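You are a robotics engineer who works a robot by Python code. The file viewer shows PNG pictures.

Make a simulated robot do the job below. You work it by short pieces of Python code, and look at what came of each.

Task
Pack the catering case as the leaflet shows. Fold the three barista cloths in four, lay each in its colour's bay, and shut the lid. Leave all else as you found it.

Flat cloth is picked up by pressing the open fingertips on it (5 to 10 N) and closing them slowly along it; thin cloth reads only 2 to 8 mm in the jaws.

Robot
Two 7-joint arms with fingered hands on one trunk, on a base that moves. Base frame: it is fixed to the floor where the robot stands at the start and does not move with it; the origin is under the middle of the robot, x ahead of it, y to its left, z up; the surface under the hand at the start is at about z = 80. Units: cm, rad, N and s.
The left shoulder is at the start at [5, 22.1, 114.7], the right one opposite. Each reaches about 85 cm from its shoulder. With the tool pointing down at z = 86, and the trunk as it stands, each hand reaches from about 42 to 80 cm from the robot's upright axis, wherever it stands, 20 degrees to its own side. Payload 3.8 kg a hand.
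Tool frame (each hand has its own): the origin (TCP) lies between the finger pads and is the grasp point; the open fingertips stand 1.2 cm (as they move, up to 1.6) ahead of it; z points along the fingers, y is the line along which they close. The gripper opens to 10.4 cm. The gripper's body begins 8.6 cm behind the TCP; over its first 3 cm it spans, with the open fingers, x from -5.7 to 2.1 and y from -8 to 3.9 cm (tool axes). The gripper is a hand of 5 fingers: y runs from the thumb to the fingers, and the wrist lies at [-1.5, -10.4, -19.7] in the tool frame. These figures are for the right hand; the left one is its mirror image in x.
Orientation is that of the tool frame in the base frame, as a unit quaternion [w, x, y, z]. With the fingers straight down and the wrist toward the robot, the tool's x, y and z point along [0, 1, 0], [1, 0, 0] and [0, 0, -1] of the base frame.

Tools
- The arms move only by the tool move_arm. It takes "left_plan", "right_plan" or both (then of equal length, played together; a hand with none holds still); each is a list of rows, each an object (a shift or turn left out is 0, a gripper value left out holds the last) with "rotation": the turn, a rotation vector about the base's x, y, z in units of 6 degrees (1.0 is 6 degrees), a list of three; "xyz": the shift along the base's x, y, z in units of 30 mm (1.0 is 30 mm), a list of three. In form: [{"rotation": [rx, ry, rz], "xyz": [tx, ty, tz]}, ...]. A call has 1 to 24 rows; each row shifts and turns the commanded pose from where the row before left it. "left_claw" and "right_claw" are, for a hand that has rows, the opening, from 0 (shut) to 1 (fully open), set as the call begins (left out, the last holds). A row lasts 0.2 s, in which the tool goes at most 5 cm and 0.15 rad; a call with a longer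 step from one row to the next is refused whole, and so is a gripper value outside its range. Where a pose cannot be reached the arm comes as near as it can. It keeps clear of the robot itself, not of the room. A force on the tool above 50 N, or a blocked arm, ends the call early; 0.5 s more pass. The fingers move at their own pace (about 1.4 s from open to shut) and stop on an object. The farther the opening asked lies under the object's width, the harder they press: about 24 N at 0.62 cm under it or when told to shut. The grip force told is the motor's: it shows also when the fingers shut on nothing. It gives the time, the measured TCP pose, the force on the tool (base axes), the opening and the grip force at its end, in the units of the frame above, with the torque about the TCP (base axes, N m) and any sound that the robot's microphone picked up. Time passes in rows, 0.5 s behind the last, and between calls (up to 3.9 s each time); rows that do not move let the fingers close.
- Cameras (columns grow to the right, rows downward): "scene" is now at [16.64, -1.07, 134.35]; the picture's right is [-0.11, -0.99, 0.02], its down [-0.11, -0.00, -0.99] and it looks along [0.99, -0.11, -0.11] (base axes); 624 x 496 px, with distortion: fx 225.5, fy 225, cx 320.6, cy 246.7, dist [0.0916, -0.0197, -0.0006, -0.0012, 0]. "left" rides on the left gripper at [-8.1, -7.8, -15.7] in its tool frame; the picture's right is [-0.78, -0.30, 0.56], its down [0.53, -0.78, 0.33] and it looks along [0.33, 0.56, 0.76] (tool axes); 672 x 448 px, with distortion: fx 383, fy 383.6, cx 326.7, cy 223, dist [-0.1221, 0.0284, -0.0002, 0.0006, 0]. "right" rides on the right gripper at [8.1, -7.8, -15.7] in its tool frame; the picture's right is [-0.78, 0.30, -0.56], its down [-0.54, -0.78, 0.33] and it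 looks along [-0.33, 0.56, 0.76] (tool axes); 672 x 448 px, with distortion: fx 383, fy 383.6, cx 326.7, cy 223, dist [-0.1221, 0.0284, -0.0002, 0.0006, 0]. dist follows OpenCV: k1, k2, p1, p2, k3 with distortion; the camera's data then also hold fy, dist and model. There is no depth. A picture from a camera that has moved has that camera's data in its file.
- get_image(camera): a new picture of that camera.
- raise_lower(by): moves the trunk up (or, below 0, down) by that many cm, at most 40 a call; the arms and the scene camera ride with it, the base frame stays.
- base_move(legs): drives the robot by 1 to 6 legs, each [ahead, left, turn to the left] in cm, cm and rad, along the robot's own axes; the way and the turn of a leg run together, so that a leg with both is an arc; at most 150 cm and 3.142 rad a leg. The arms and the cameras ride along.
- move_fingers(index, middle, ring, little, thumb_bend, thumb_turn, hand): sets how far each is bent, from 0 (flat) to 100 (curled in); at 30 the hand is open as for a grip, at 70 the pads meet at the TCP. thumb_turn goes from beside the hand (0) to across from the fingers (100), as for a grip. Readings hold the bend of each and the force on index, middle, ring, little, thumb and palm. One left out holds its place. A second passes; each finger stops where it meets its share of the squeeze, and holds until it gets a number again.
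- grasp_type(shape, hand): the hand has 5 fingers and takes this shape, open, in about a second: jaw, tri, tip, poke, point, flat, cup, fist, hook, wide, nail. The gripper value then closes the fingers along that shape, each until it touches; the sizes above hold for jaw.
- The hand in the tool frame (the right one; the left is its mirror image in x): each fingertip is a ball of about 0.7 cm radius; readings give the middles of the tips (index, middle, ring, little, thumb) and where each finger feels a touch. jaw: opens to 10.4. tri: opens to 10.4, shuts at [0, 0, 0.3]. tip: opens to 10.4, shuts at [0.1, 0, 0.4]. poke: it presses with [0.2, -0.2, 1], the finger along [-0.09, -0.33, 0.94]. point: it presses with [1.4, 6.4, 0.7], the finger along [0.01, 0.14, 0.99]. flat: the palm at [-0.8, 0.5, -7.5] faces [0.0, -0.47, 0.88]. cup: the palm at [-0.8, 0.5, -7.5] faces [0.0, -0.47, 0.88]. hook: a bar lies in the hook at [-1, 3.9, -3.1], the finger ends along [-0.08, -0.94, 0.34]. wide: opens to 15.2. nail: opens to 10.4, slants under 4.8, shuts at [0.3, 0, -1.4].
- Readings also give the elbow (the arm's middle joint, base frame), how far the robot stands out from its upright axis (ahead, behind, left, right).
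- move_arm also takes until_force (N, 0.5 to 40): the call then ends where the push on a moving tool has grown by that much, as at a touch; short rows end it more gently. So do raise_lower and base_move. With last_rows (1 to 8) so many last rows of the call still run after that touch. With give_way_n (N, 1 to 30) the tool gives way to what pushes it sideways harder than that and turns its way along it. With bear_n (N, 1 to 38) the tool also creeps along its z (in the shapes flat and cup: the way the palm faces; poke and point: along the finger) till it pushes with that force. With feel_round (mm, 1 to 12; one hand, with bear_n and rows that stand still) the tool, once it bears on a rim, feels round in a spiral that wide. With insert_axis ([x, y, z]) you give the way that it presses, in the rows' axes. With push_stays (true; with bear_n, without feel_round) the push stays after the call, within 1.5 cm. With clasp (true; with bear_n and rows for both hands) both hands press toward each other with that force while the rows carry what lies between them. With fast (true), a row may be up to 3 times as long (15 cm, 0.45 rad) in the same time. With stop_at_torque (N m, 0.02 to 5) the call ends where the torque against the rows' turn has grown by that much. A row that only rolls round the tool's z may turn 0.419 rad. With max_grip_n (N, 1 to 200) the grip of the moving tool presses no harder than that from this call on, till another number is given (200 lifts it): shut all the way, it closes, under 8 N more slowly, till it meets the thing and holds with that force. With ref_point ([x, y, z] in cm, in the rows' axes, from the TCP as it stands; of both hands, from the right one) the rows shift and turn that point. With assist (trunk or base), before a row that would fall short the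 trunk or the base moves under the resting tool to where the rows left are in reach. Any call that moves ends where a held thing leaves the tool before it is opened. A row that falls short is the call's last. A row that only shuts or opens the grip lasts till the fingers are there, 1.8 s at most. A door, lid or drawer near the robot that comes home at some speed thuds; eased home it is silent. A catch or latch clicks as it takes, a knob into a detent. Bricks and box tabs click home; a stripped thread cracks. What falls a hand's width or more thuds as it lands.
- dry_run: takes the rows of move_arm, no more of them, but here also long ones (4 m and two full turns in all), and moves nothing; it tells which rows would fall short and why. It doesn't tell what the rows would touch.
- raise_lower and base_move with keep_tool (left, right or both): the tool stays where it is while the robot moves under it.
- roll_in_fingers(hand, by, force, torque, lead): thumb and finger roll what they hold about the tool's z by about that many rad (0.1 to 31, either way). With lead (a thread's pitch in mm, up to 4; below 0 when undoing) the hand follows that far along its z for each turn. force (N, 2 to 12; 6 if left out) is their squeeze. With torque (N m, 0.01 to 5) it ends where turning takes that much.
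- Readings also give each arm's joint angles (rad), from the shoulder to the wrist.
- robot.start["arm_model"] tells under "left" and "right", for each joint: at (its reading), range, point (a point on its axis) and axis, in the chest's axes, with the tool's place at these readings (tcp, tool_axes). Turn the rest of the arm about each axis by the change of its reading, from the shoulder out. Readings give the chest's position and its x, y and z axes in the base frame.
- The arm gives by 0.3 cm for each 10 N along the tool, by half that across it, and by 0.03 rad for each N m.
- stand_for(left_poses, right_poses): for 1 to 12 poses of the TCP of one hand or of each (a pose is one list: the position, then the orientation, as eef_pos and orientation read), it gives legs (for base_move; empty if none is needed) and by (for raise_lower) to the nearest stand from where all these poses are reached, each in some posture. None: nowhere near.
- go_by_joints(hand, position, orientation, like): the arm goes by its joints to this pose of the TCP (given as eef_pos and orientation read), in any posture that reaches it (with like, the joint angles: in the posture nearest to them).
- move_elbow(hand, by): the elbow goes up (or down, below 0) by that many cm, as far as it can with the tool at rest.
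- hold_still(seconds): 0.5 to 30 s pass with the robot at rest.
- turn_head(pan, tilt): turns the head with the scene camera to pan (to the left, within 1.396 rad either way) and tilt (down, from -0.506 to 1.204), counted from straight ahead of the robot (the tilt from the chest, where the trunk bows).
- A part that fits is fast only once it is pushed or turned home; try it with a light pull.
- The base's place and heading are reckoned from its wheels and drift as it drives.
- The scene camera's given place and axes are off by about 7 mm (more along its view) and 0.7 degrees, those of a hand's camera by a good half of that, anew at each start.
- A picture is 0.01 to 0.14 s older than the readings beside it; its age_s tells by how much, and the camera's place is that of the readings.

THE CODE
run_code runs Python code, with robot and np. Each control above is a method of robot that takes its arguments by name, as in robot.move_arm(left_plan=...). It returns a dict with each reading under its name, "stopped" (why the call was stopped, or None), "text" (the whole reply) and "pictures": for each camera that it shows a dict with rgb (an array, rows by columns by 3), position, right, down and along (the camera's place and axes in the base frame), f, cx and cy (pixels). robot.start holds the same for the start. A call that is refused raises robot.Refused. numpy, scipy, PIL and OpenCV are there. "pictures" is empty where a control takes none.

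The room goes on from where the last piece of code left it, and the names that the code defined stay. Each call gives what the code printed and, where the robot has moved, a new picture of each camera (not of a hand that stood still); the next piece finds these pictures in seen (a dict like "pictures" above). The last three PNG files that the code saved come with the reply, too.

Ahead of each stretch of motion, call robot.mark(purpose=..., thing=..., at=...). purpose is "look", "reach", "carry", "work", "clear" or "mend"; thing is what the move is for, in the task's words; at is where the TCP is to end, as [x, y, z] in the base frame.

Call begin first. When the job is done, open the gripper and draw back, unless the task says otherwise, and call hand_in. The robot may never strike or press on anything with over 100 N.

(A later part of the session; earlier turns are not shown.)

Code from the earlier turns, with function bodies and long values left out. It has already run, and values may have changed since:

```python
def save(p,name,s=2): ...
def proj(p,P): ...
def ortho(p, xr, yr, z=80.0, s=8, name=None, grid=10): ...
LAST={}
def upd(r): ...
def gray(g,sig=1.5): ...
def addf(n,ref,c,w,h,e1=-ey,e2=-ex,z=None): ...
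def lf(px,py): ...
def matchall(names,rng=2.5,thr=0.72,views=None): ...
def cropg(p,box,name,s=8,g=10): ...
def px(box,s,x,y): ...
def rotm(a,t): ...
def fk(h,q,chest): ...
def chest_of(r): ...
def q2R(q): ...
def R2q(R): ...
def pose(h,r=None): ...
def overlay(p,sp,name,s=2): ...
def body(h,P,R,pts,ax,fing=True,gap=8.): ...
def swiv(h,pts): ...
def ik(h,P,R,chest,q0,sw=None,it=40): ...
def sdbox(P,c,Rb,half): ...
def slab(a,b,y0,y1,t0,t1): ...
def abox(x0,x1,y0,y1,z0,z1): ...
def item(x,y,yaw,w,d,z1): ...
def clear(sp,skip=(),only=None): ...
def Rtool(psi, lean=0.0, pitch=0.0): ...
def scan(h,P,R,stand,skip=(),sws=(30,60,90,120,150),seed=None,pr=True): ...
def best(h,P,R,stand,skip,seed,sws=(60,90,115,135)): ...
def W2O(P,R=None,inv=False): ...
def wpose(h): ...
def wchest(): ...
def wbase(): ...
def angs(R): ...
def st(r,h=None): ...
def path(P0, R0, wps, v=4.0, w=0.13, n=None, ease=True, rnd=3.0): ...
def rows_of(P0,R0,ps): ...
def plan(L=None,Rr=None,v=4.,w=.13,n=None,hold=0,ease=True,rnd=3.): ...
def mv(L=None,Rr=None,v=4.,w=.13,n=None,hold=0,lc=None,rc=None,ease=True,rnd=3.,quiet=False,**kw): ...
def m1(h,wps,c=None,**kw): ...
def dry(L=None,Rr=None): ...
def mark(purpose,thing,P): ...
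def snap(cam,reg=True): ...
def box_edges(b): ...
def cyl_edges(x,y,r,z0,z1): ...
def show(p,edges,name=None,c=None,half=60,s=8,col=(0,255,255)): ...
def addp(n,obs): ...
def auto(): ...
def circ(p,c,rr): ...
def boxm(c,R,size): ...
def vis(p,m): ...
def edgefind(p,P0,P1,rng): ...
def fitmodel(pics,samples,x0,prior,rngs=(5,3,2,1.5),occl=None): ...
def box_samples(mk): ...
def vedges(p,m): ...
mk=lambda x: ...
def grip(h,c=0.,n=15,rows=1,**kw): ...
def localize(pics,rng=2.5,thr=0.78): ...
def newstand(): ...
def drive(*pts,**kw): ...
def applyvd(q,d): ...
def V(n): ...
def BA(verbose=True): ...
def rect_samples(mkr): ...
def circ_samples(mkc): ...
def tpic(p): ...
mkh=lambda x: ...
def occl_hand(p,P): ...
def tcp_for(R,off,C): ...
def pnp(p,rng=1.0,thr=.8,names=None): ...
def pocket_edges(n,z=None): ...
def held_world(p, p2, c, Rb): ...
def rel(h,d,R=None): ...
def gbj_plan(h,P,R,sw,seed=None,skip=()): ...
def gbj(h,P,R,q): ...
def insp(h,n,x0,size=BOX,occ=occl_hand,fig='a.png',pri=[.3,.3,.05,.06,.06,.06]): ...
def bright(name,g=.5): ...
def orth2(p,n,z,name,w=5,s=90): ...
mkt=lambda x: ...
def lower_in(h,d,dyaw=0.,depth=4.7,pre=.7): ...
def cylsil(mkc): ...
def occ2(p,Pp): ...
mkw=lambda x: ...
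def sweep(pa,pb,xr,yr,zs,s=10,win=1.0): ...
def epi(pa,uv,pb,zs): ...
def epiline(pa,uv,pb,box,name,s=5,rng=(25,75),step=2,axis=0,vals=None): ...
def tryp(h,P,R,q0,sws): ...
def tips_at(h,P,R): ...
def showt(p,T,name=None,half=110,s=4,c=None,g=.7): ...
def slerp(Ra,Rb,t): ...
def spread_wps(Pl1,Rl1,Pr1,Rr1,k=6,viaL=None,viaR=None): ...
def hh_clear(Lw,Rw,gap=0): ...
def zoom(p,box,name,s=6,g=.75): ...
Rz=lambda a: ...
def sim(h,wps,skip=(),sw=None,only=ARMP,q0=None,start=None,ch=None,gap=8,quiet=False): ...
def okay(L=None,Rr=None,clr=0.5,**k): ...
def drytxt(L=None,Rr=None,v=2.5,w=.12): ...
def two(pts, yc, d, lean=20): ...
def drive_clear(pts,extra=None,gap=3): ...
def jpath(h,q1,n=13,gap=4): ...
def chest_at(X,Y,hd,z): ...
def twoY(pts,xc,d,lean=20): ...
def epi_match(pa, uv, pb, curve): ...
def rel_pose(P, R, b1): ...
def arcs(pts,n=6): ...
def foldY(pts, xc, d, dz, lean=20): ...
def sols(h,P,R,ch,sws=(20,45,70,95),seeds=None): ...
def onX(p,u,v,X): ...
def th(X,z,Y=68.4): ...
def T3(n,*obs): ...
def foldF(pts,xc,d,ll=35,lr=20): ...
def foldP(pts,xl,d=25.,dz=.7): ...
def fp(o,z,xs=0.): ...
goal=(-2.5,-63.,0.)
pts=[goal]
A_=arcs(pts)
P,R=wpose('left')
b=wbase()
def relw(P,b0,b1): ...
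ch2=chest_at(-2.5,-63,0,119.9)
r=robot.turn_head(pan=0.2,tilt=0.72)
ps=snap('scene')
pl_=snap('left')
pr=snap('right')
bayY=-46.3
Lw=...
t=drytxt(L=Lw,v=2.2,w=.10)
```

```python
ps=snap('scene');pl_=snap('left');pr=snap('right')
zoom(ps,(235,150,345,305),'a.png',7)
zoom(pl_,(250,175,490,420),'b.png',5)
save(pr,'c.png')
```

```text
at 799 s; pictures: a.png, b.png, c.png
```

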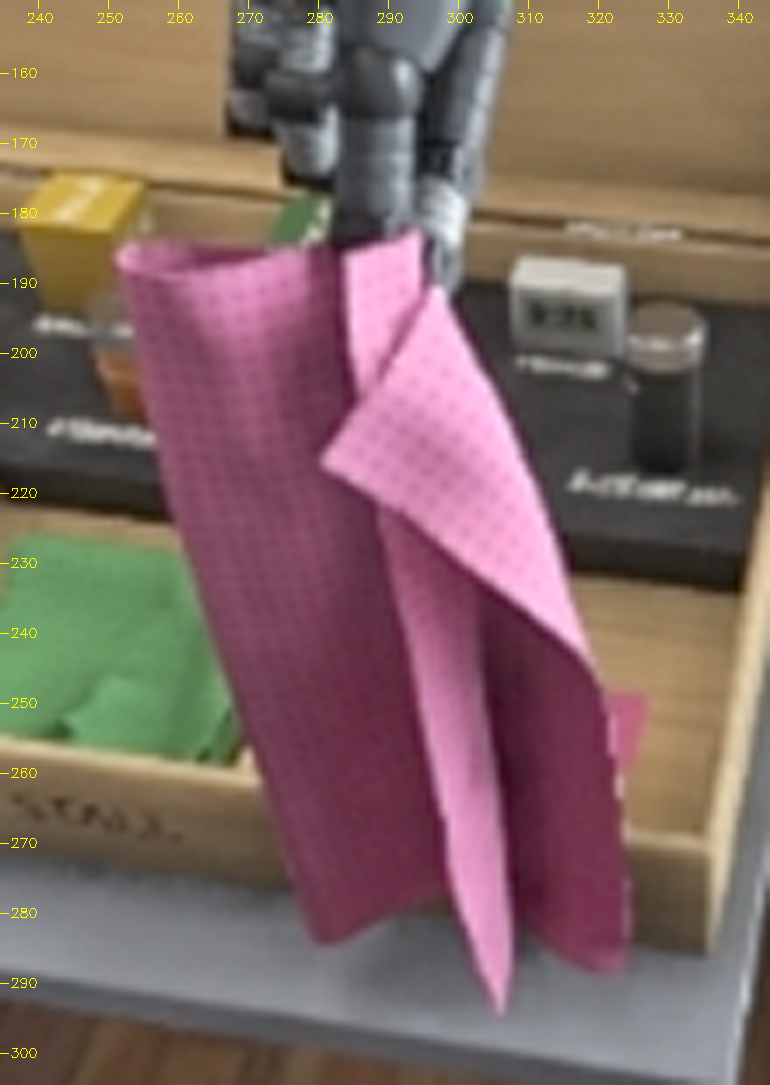

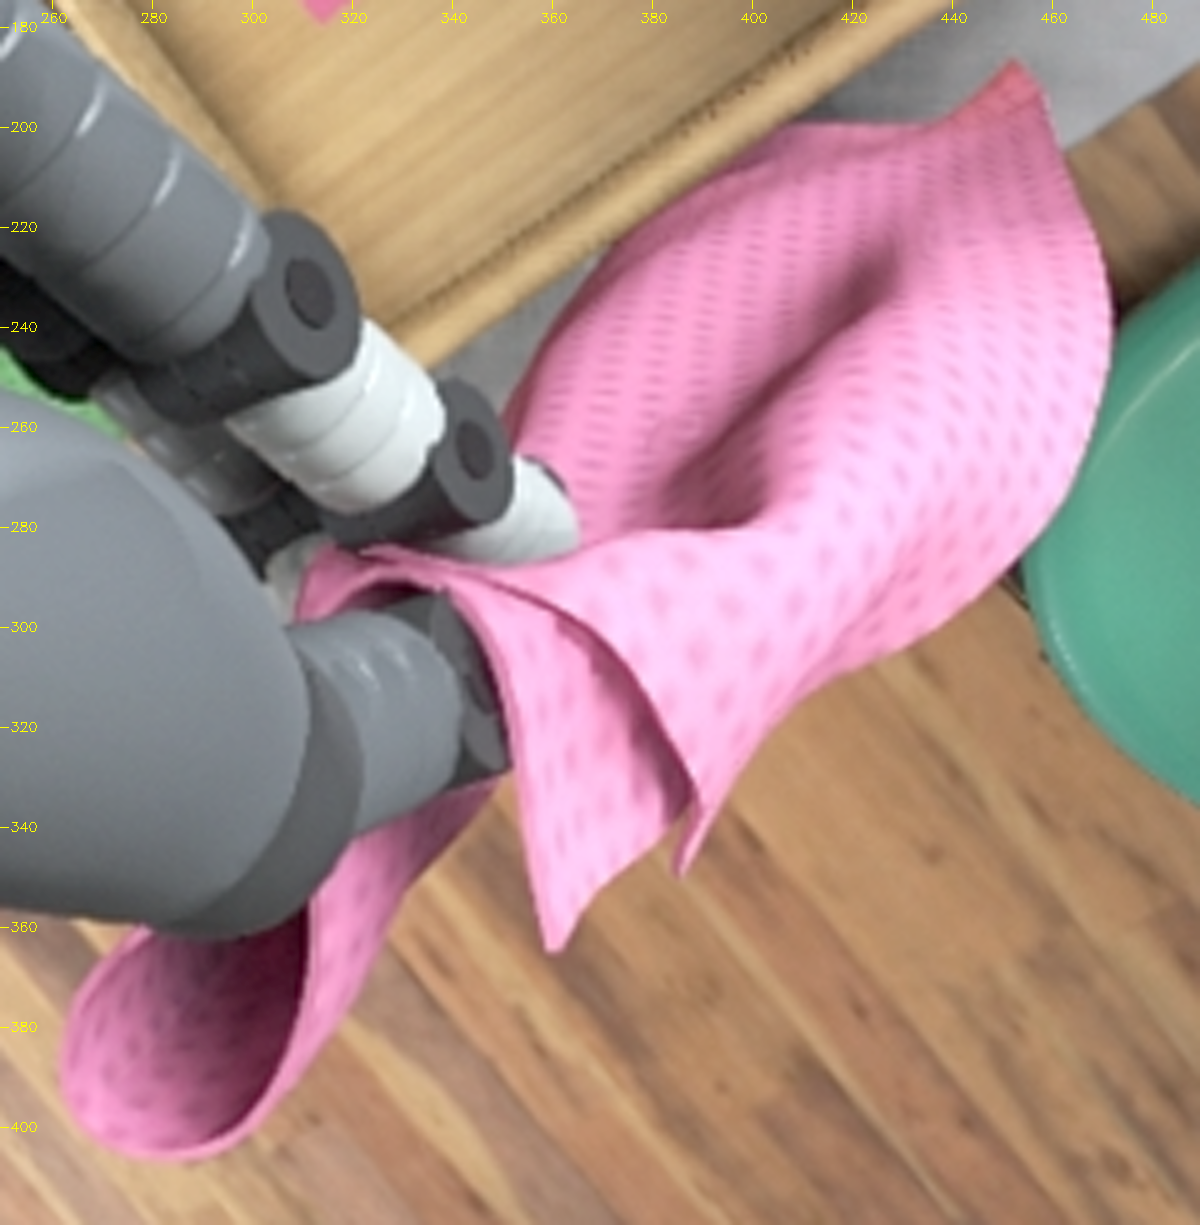

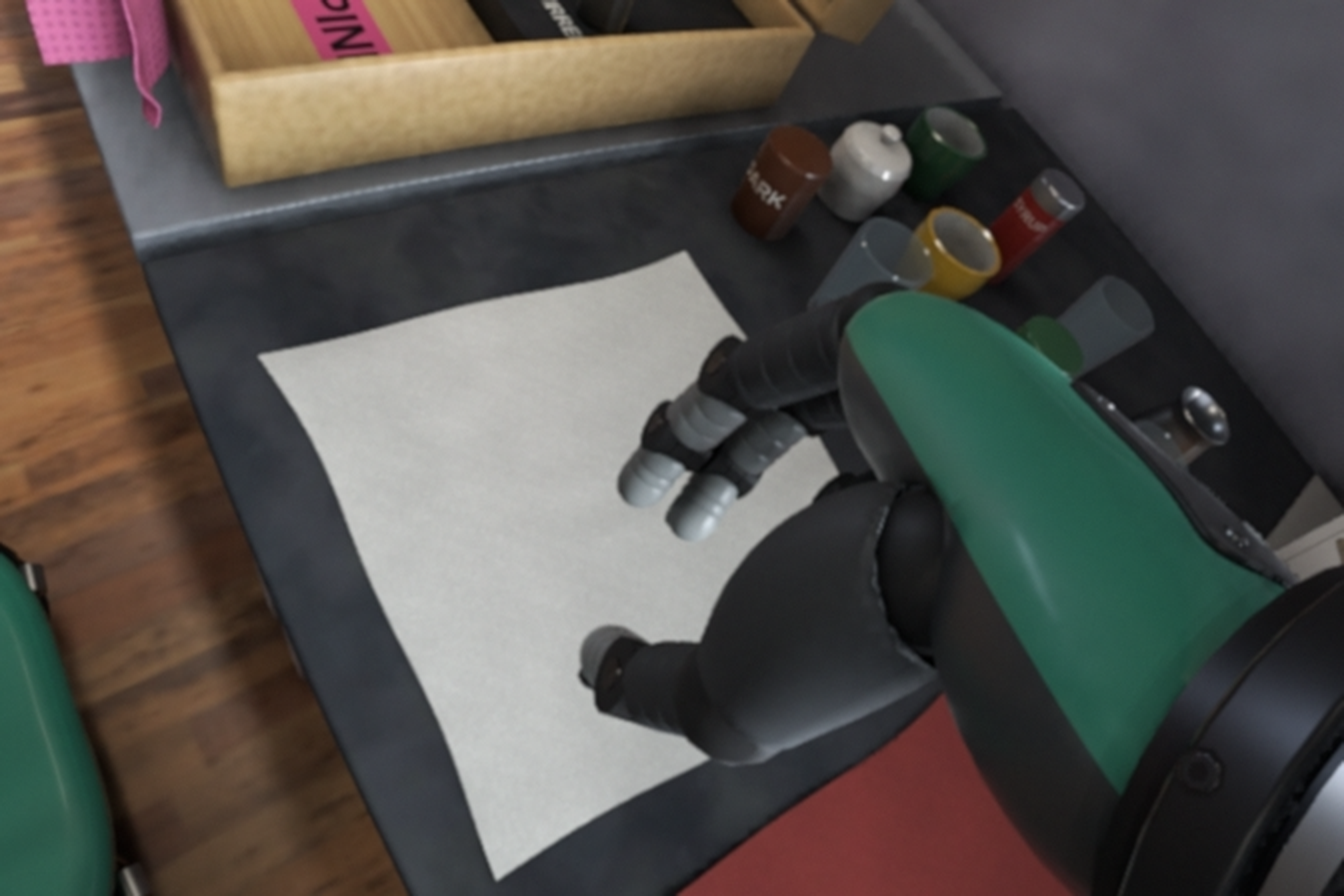

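```python
T3('top corner',(ps,280.3,215.5),(pl_,386,350))
T3('inner corner',(ps,283.5,186),(pl_,360.5,365))
T3('loop',(ps,251.5,186),(pl_,272,402))
inner=[(360.5,365),(370,352),(380,344),(388,336)]
outer=[(386,350),(392,335),(400,322),(412,311),(430,303),(450,290),(464,272),(471,245),(468,220),(460,200),(453,186)]
for uv in [(284.5,195),(286,203)]: print('in',epi_match(ps,uv,pl_,inner))
for uv in [(290,222),(300,229),(310,236),(319,245),(323,260),(324.5,275)]: print('out',epi_match(ps,uv,pl_,outer))
print(wpose('left')[0]); print(LAST['right_joint angles'])
ch=wchest()
for P_ in ([43,bayY+3,104.8],[43,bayY-8.4,104.8]):
    sols('right',np.array(P_),Rtool(18,0,70),ch,sws=(20,45,70))
```

```text
top corner [ 41.1 -46.5 106.7] [[-0.2, -0.1], [0.5, -0.5]]
inner corner [ 43.  -47.2 111.4] [[-0.1, -0.1], [0.3, -0.3]]
loop [ 43.  -41.4 110.7] [[0.2, 0.1], [-0.4, 0.4]]
in (array([ 42.7, -47.2, 109.9]), np.float64(0.2), array([371., 351.]))
in (array([ 42.4, -47.4, 108.5]), np.float64(0.1), array([383., 341.]))
out (array([ 41.6, -47.9, 105. ]), np.float64(0.1), array([406., 317.]))
out (array([ 41.2, -49.8, 103.9]), np.float64(0.2), array([437., 299.]))
out (array([ 41.2, -51.6, 102.4]), np.float64(0.3), array([462., 275.]))
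out (array([ 42.1, -53.1,  99.4]), np.float64(0.1), array([470., 238.]))
out (array([ 43.1, -53.6,  93.8]), np.float64(0.0), array([463., 208.]))
out (array([ 43.9, -53.7,  87.2]), np.float64(0.0), array([454., 188.]))
[ 45.6  -46.44 108.29]
[0.618, 0.801, -0.279, 1.728, 1.347, -1.424, -0.206]
    20 [ 0.44 -0.   -1.18  1.83 -1.32 -0.93  1.31]
    20 [ 0.44 -0.   -1.18  1.83  1.82  0.93 -1.83]
    45 [ 0.79  0.09 -1.44  1.83 -1.1  -1.23  1.44]
    45 [ 0.79  0.09 -1.44  1.83  2.05  1.23 -1.7 ]
    70 [ 1.15  0.09 -1.72  1.83 -0.84 -1.5   1.63]
    70 [ 1.15  0.09 -1.72  1.83  2.3   1.5  -1.51]
    20 [ 0.25  0.3  -0.99  2.16 -1.26 -0.77  1.29]
    20 [ 0.25  0.3  -0.99  2.16  1.88  0.77 -1.85]
    45 [ 0.65  0.47 -1.31  2.16 -1.12 -1.11  1.45]
    45 [ 0.65  0.47 -1.31  2.16  2.03  1.11 -1.69]
    70 [ 1.1   0.49 -1.7   2.16 -0.93 -1.42  1.65]
    70 [ 1.1   0.49 -1.7   2.16  2.21  1.42 -1.49]
at 799 s; pictures: none, as the robot has not moved
```

```python
Rp=Rtool(18,0,70)
Rw=[(np.array([41.,-70,102.]),Rtool(22,0,12)),(np.array([36.,-53,106.5]),Rtool(18,0,48)),(np.array([37.2,-45.6,107.5]),Rp)]
ins=[(np.array([42.0,-44.6,105.6]),Rp)]
sw_=[(np.array([42.6,-48,105.6]),Rp),(np.array([44.0,-52,105.3]),Rp),(np.array([45.5,-55,105.]),Rp)]
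print(drytxt(Rr=Rw+ins+sw_,v=4,w=.14))
sim('right',Rw+ins+sw_)
hh_clear([wpose('left')]*7,Rw+ins+sw_)
```

```text
right hand would fall short: row 7 (row 7: joint 4 at its end (1 is at the shoulder); short by 1.0 cm and 0.035 rad; another posture of the arm reaches the last pose; with assist the robot looks for a place from which the rows are in reach)
right 
sim right worst (18.2, 'hand', 'cF', array([ 45.5, -55. , 105. ])) err 0.29 margin 0.0 min|q6| 1.12 q [ 0.75  0.48 -1.34  2.12 -1.05 -1.12  1.51] sw 51
hand-hand (np.float64(1.2), 'thumb', 'fing', 26) dist 4.2 39.1
at 799 s; pictures: scene
```

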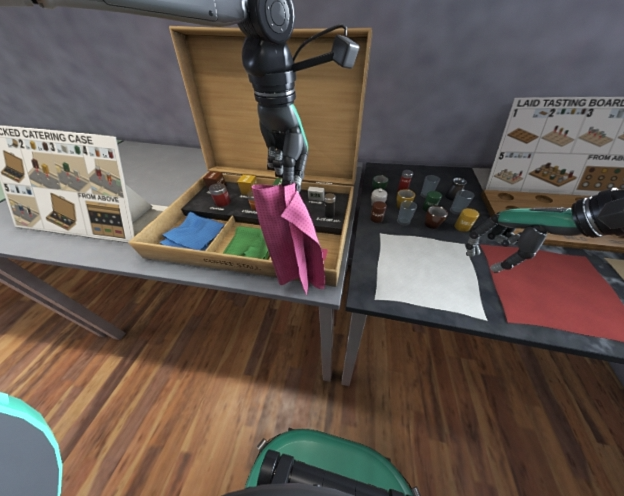

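```python
Rp=Rtool(12,0,70)
Rw=[(np.array([42.,-70,97.]),Rtool(15,0,18)),(np.array([37.0,-56,99.5]),Rtool(8,0,52)),(np.array([37.3,-45.3,105.8]),Rp)]
ins=[(np.array([42.0,-44.5,105.4]),Rp)]
sw_=[(np.array([42.6,-48,105.4]),Rp),(np.array([44.0,-52,105.2]),Rp),(np.array([45.5,-55,105.]),Rp)]
print(drytxt(Rr=Rw+ins+sw_,v=4,w=.14))
sim('right',Rw+ins+sw_)
```

```text
every row is in reach
sim right worst (18.1, 'hand', 'table', array([ 48.1, -83.4,  95.6])) err 0.02 margin 0.04 min|q6| 1.04 q [ 0.49  0.33 -1.14  2.08 -1.19 -1.04  1.35] sw 33
at 799 s; pictures: scene
```

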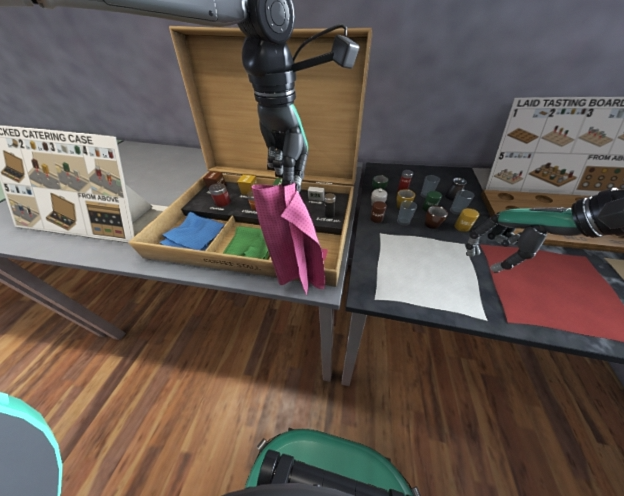

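```python
mark('reach','pink cloth',ins[0][0])
upd(robot.grasp_type(shape='poke',hand='right'))
mv(Rr=Rw,v=3.5,w=.13)
```

```text
t 803.7 stopped: None | base [ -1.64 -62.37   0.01] chest [ -2.2 -62.5 119.7]
  right [ 37.07 -45.27 105.86] [11.6 -0.1 70.1] F [ 0.2 -0.2  0.2] gap 0.0 grip 0.0 ff [0.0, 0.1, 0.1, 0.1, 0.0, 0.0] 
     q [ 0.43  0.02 -1.35  1.96 -1.38 -1.2   1.24] sw 21 clr (22.7, 'elbow', 'table')
  > right joints allow a turn about the tool's z of: [0.524, -4.014]
  > stops so far: 1
at 804 s; pictures: scene, right
```

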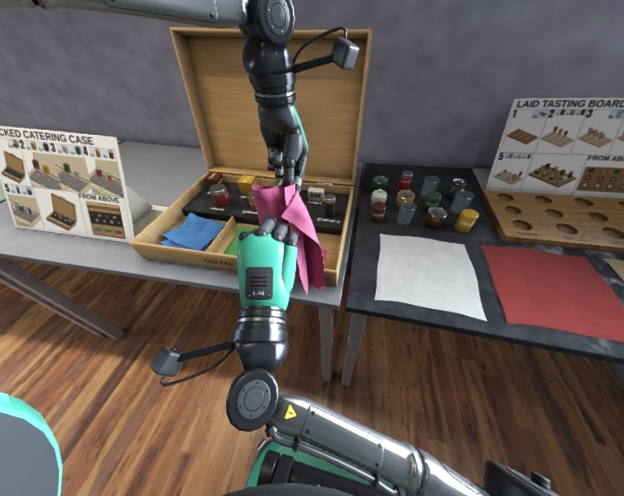

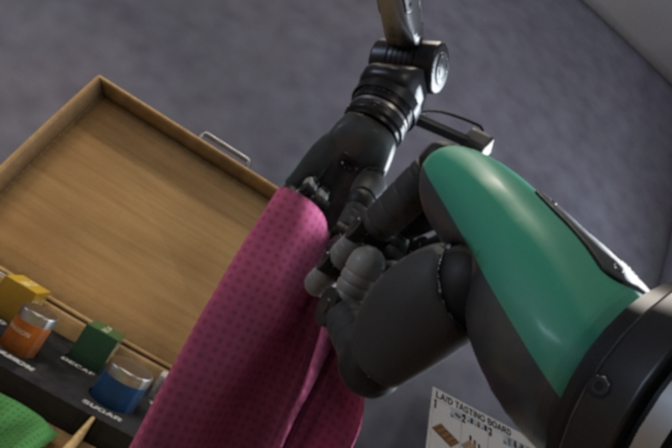

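```python
ps=snap('scene');pl_=snap('left');pr=snap('right')
zoom(ps,(235,150,345,305),'a.png',7)
save(pl_,'b.png')
P,R=wpose('right')
for t in LAST['right_fingertips']:
    w_=P+R@np.array(t);print(t,np.round(w_,1),np.round(proj(pl_,w_)),np.round(proj(ps,w_)))
```

```text
[0.18, 0.09, 0.3] [ 37.3 -45.  105.8] [[403. 401.]] [[265. 233.]]
[-0.91, -0.41, -4.71] [ 32.8 -47.1 107.1] [[476. 460.]] [[265. 248.]]
[-2.54, -0.66, -5.49] [ 32.3 -48.9 107.1] [[509. 455.]] [[275. 252.]]
[-3.73, -0.84, -6.24] [ 31.8 -50.2 107.2] [[536. 454.]] [[283. 256.]]
[0.6, -0.24, -4.14] [ 33.1 -45.5 107. ] [[449. 465.]] [[256. 246.]]
at 804 s; pictures: a.png, b.png
```

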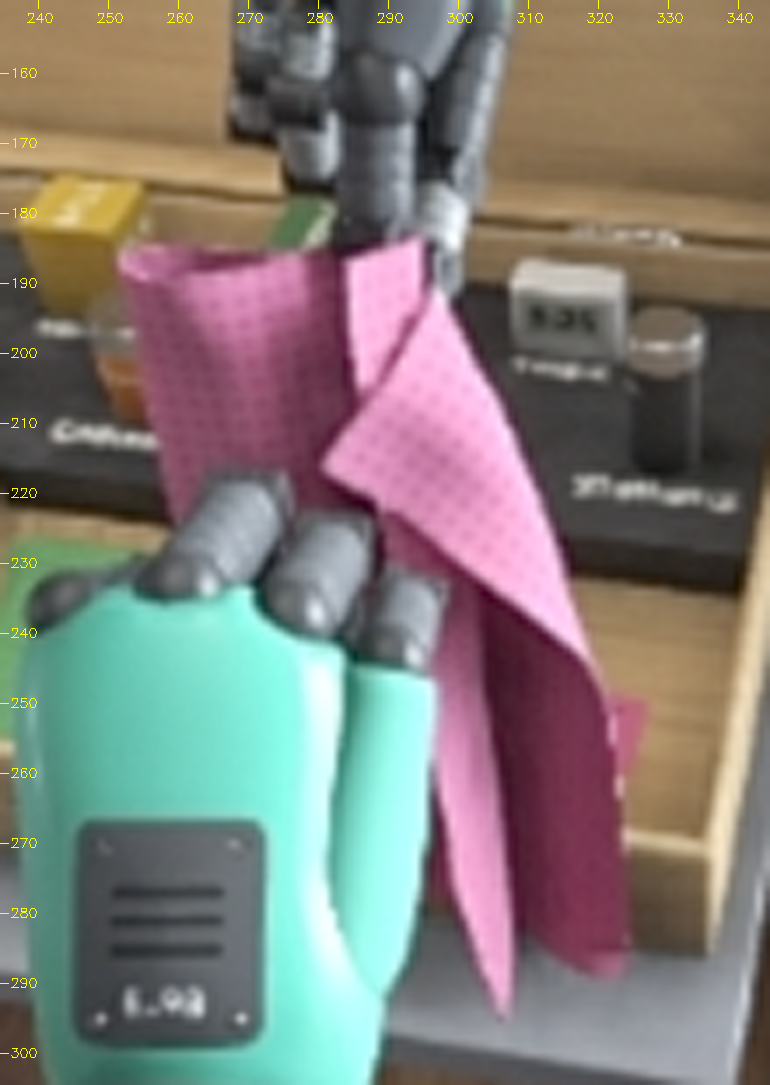

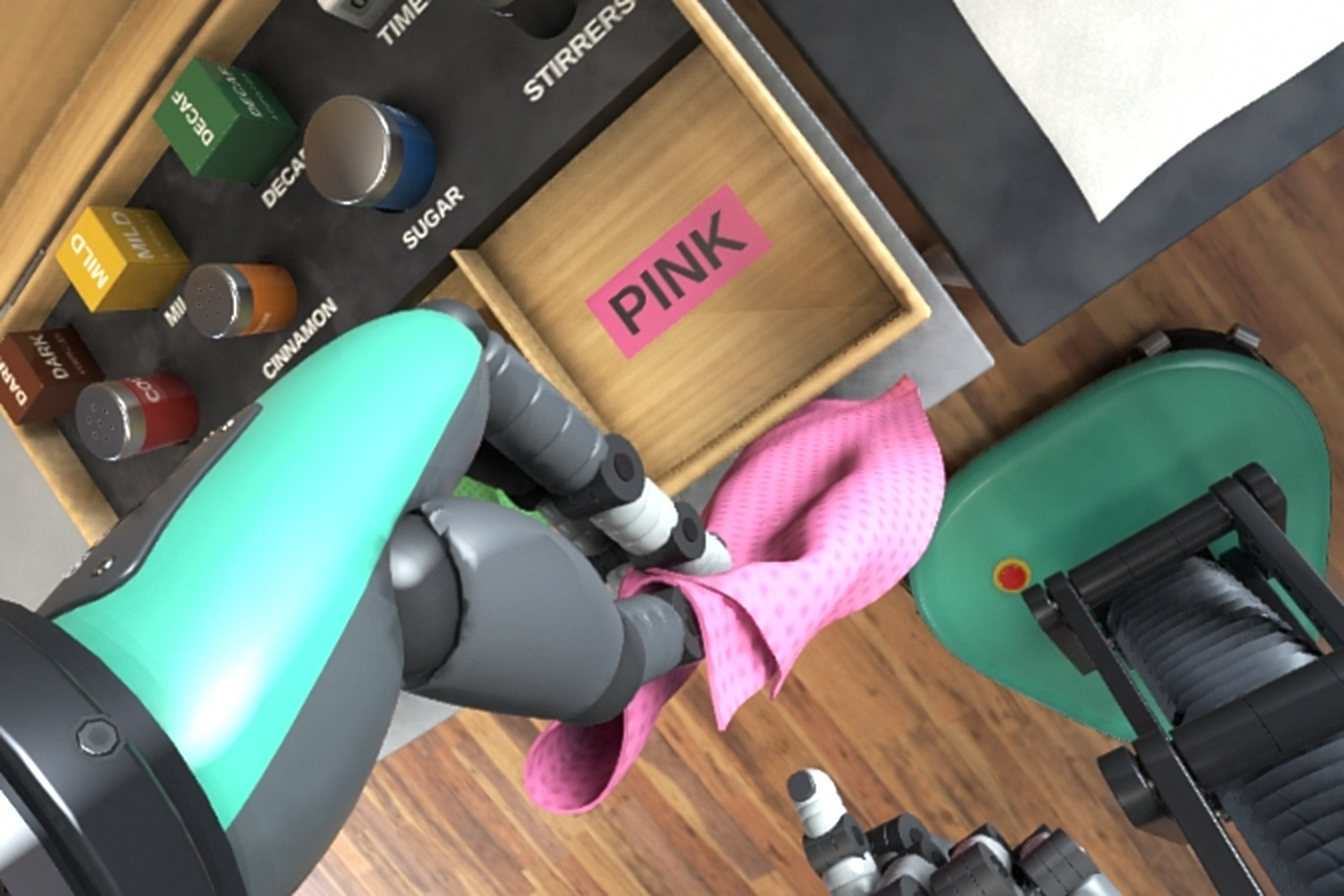

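```python
Rw=[(np.array([42.3,-44.7,105.7]),Rp),(np.array([42.9,-48,105.8]),Rp),(np.array([44.3,-51.5,105.7]),Rp),(np.array([46.0,-54.0,105.5]),Rp)]
t=drytxt(Rr=Rw,v=1.3);print(t)
if 'every row' in t:
    mark('work','pink cloth',Rw[-1][0])
    mv(Rr=Rw,v=1.3,rnd=1.0,hold=2)
```

```text
every row is in reach
t 807.0 stopped: None | base [ -1.64 -62.37   0.01] chest [ -2.2 -62.5 119.7]
  right [ 46.05 -54.   105.52] [11.7 -0.2 70.2] F [ 0.6  0.2 -0.9] gap 0.0 grip 0.1 ff [0.0, 0.1, 0.0, 0.0, 0.0, 0.0] 
     q [ 0.49  0.28 -1.13  2.04 -1.2  -1.01  1.33] sw 31 clr (18.4, 'hand', 'cF')
  > right joints allow a turn about the tool's z of: [1.047, -5.585]
  > stops so far: 1
at 807 s; pictures: scene, right
```

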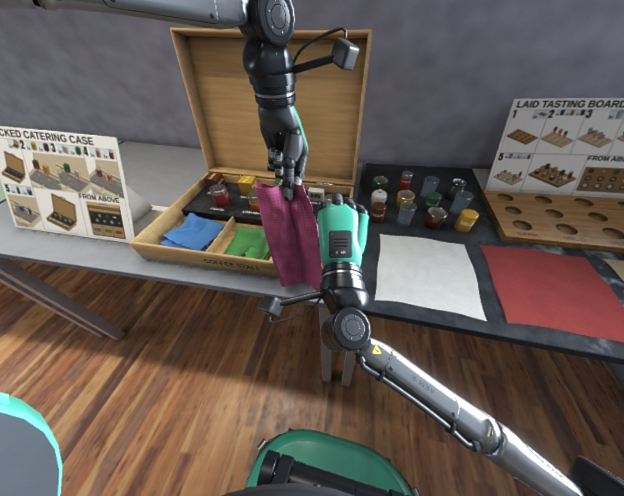

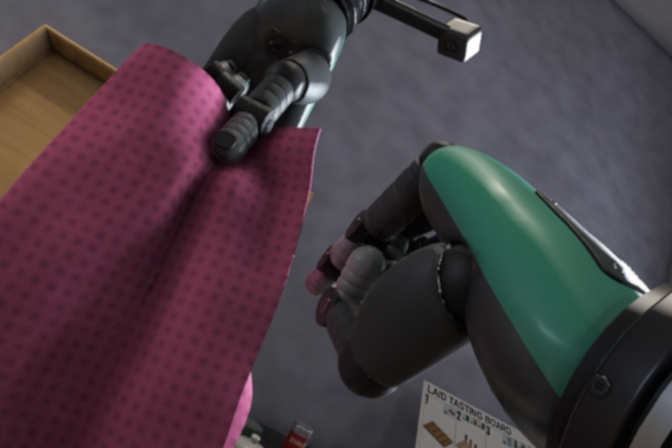

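```python
ps=snap('scene');pl_=snap('left');pr=snap('right')
zoom(ps,(235,150,345,305),'a.png',7)
save(pl_,'b.png');save(pr,'c.png')
```

```text
at 809 s; pictures: a.png, b.png, c.png
```

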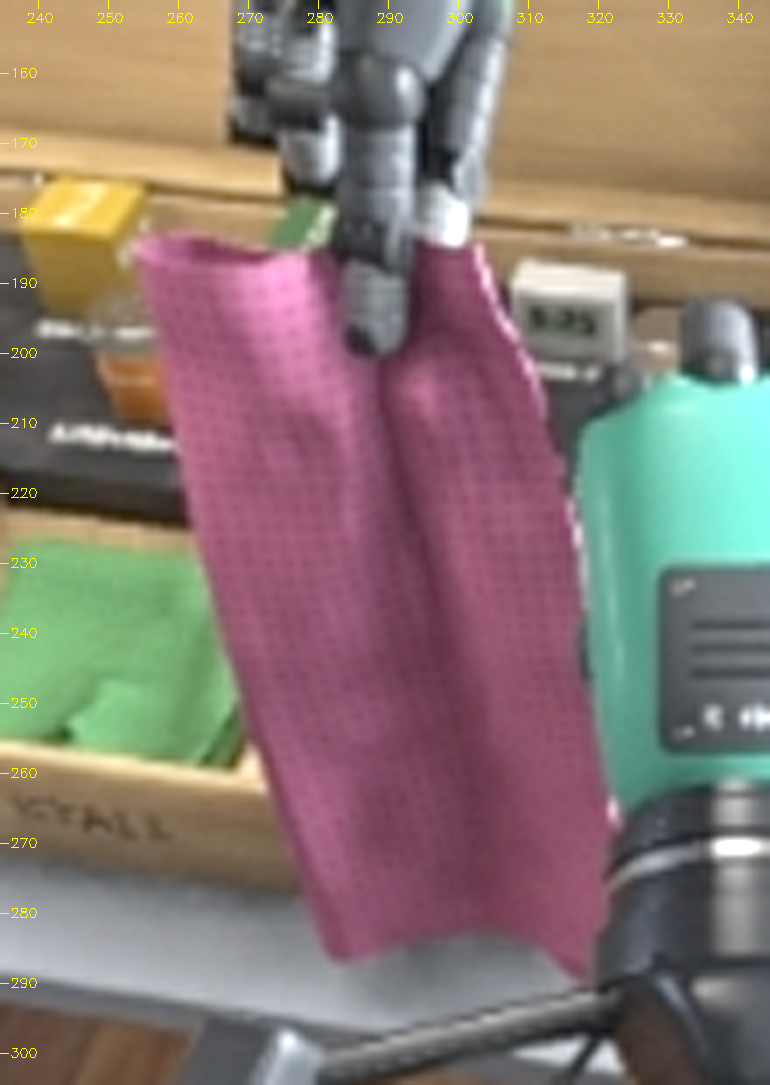

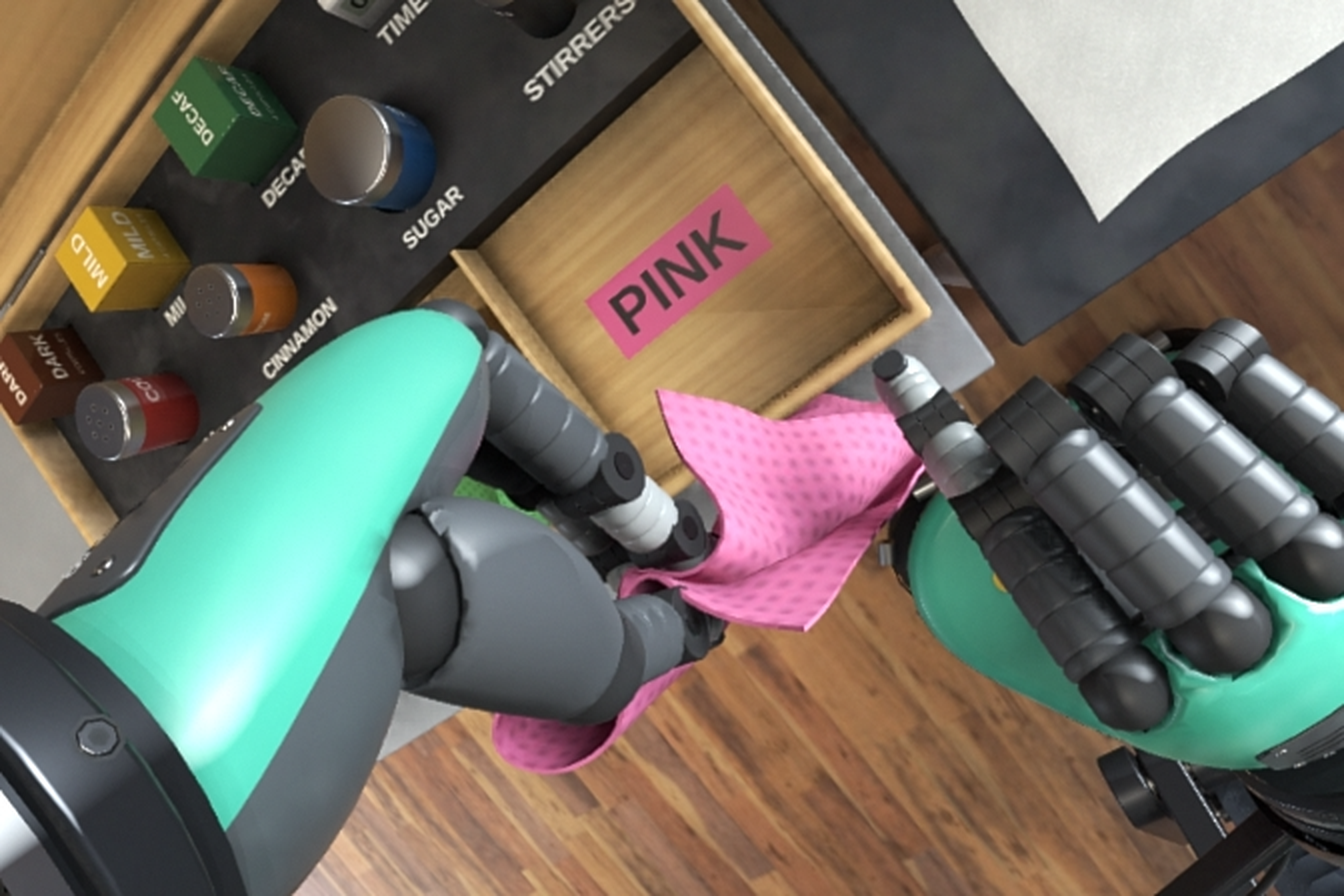

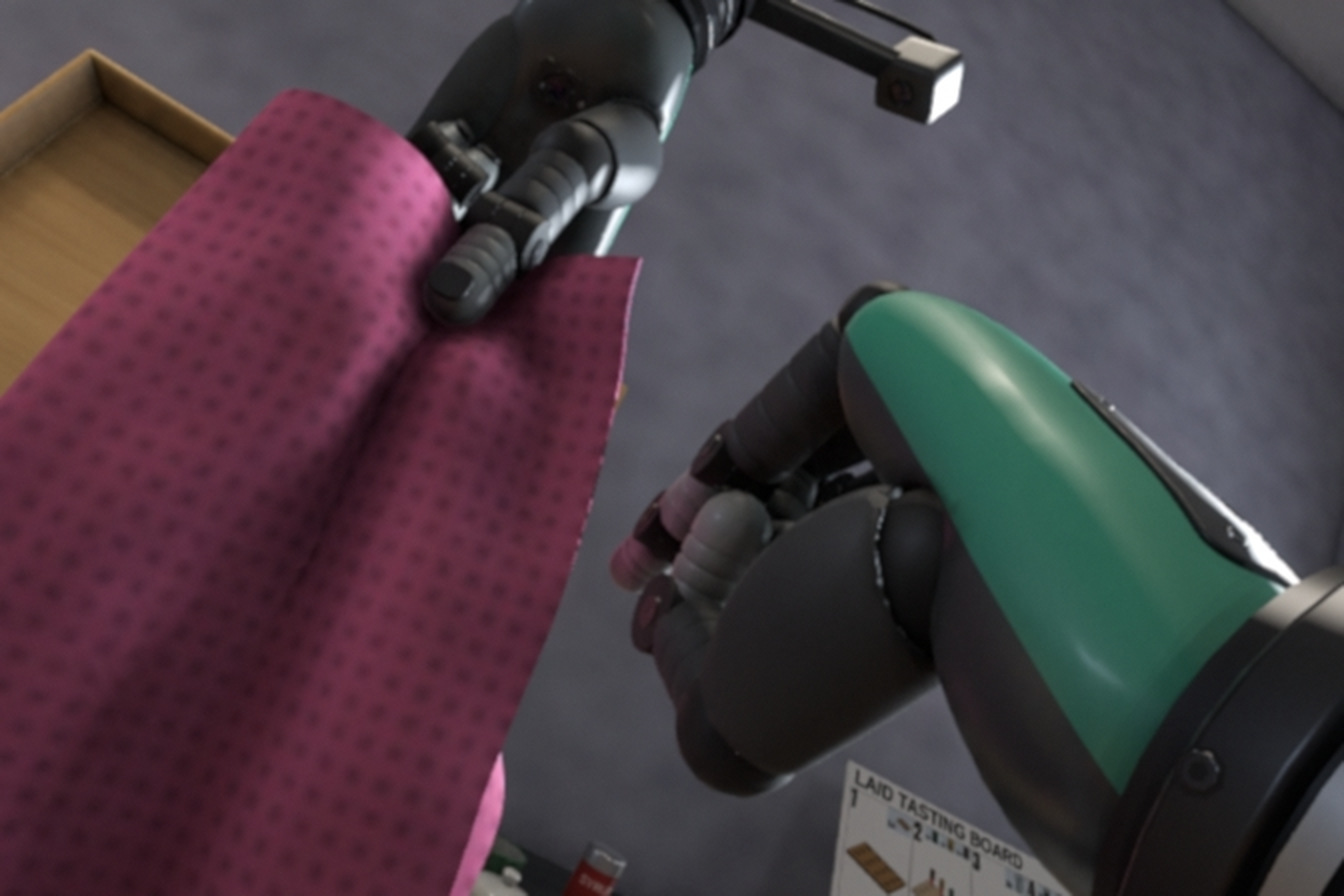

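```python
for uv in [(282,287),(303,283),(318,289.5),(254,186),(303,185)]: print(uv,[np.round(onX(ps,*uv,X),1) for X in (41.5,43,44.5)])
ortho(pl_,(40,80),(-62,-30),81.0,20,'o1.png',5)
ortho(pl_,(40,80),(-62,-30),86.1,20,'o2.png',5)
```

```text
(282, 287) [array([ 41.5, -43. ,  82.7]), array([ 43. , -42.1,  80.2]), array([ 44.5, -41.2,  77.7])]
(303, 283) [array([ 41.5, -48.8,  86.1]), array([ 43. , -48.2,  83.8]), array([ 44.5, -47.6,  81.5])]
(318, 289.5) [array([ 41.5, -52.5,  84.4]), array([ 43. , -52.1,  82. ]), array([ 44.5, -51.7,  79.6])]
(254, 186) [array([ 41.5, -42.8, 112. ]), array([ 43. , -41.8, 111. ]), array([ 44.5, -40.9, 110. ])]
(303, 185) [array([ 41.5, -51.1, 113.1]), array([ 43. , -50.6, 112.2]), array([ 44.5, -50.1, 111.2])]
at 809 s; pictures: o1.png, o2.png
```

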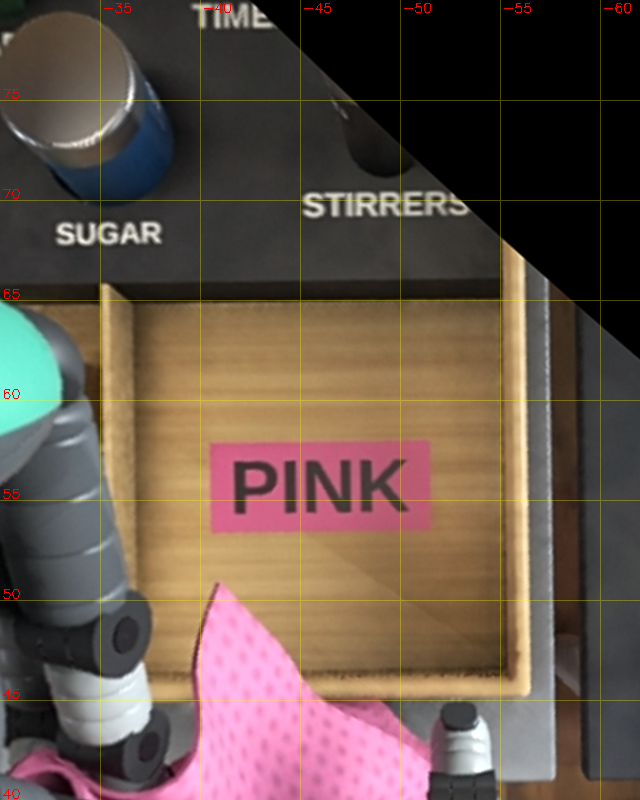

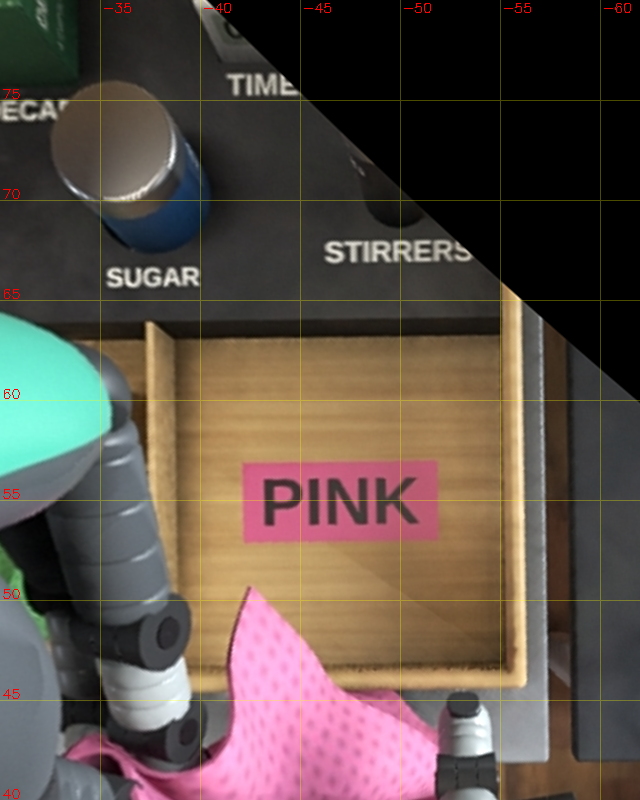

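```python
py=-45.1
Lw=[(np.array([48,py-.4,106.]),Rtool(0,0,-37)),(np.array([52.5,py,102.]),Rtool(0,0,-36)),(np.array([58,py,97.]),Rtool(0,0,-28))]
Rw=[(np.array([47.,-62,104.5]),Rtool(28,0,50)),(np.array([50.,-69,103.5]),Rtool(55,0,22)),(np.array([53,-73,102.]),Rtool(80,0,0))]
print(drytxt(L=Lw,Rr=Rw,v=2.5,w=.13))
sim('left',Lw);sim('right',Rw);hh_clear(Lw,Rw)
```

```text
every row is in reach
sim left worst (10.0, 'hand', 'stir', array([ 58. , -45.1,  97. ])) err 0.02 margin 0.37 min|q6| 1.17 q [ 1.98  0.41 -2.2   1.06  2.   -1.17  0.51] sw 123
sim right worst (18.9, 'hand', 'cF', array([ 46.2, -55.4, 105.3])) err 0.0 margin 0.2 min|q6| 0.54 q [ 1.51  0.72 -1.28  1.43  1.86 -1.25 -0.75] sw 78
hand-hand (np.float64(6.1), 'fing', 'fing', 0) dist 9.5 28.8
at 809 s; pictures: scene
```

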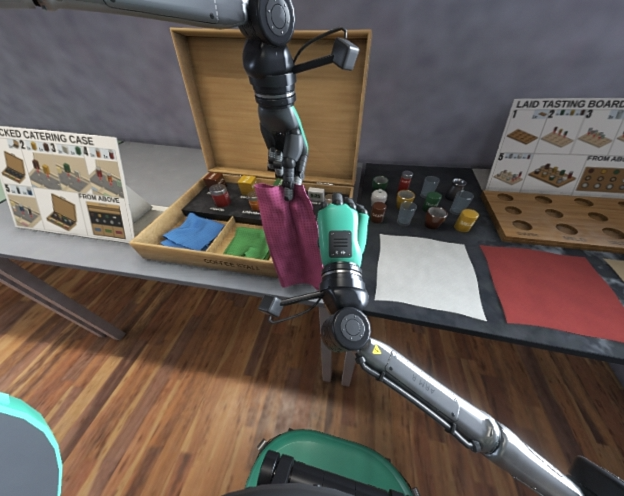

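```python
mark('work','pink cloth',Lw[-1][0])
mv(L=Lw,Rr=Rw,v=2.0,w=.11,hold=1)
```

```text
t 812.5 stopped: None | base [ -1.64 -62.37   0.01] chest [ -2.1 -62.5 119.7]
  left [ 58.06 -45.19  96.96] [ -0.4   0.  -28.4] F [ 0.3 -0.2  0. ] gap 0.01 grip 9.3 ff [0.0, 0.1, 0.0, 0.1, 0.1, 0.0] 
     q [ 1.94  0.43 -2.12  1.06  1.93 -1.21  0.52] sw 118 clr (9.9, 'hand', 'stir')
  right [ 53.21 -73.01 102.06] [80.2 -0.  -0.3] F [ 0.1 -0.   0.1] gap 0.0 grip 0.0 ff [0.0, 0.1, 0.0, 0.0, 0.0, 0.0] 
     q [ 1.49  0.72 -1.25  1.42  1.84 -1.27 -0.74] sw 76 clr (21.3, 'hand', 'bottles')
  > left joints allow a turn about the tool's z of: [0.873, -1.047]
  > right joints allow a turn about the tool's z of: [3.84, -1.222]
  > stops so far: 1
at 813 s; pictures: scene, right, left
```

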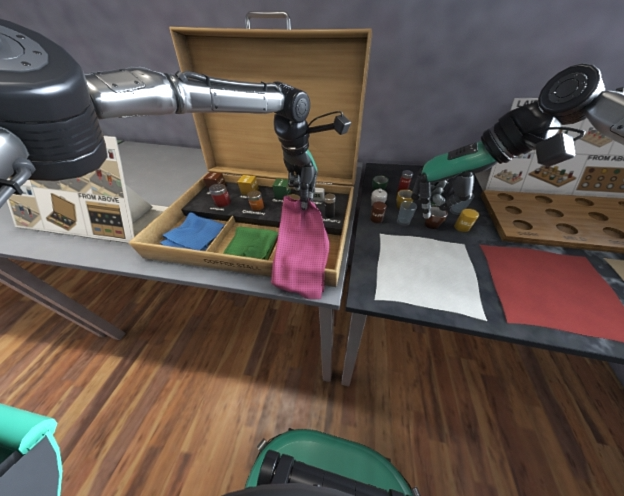

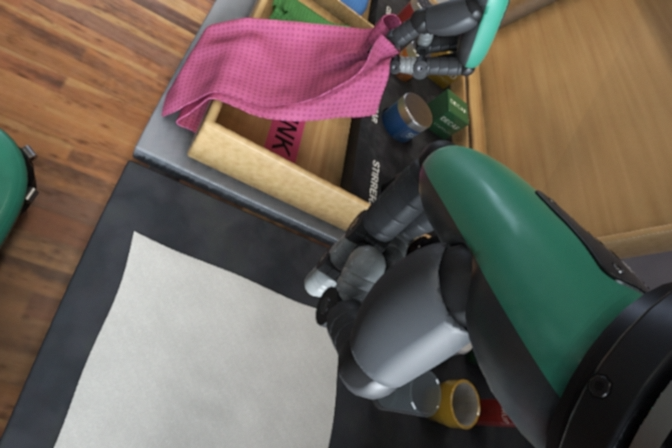

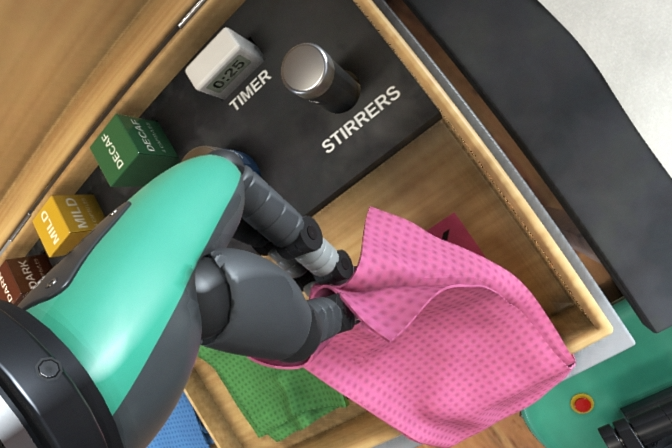

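```python
ps=snap('scene');pl_=snap('left');pr=snap('right')
zoom(ps,(255,170,345,305),'a.png',7)
zoom(pl_,(280,180,600,448),'b.png',4);zoom(pr,(150,0,450,150),'c.png',4)
```

```text
at 813 s; pictures: a.png, b.png, c.png
```

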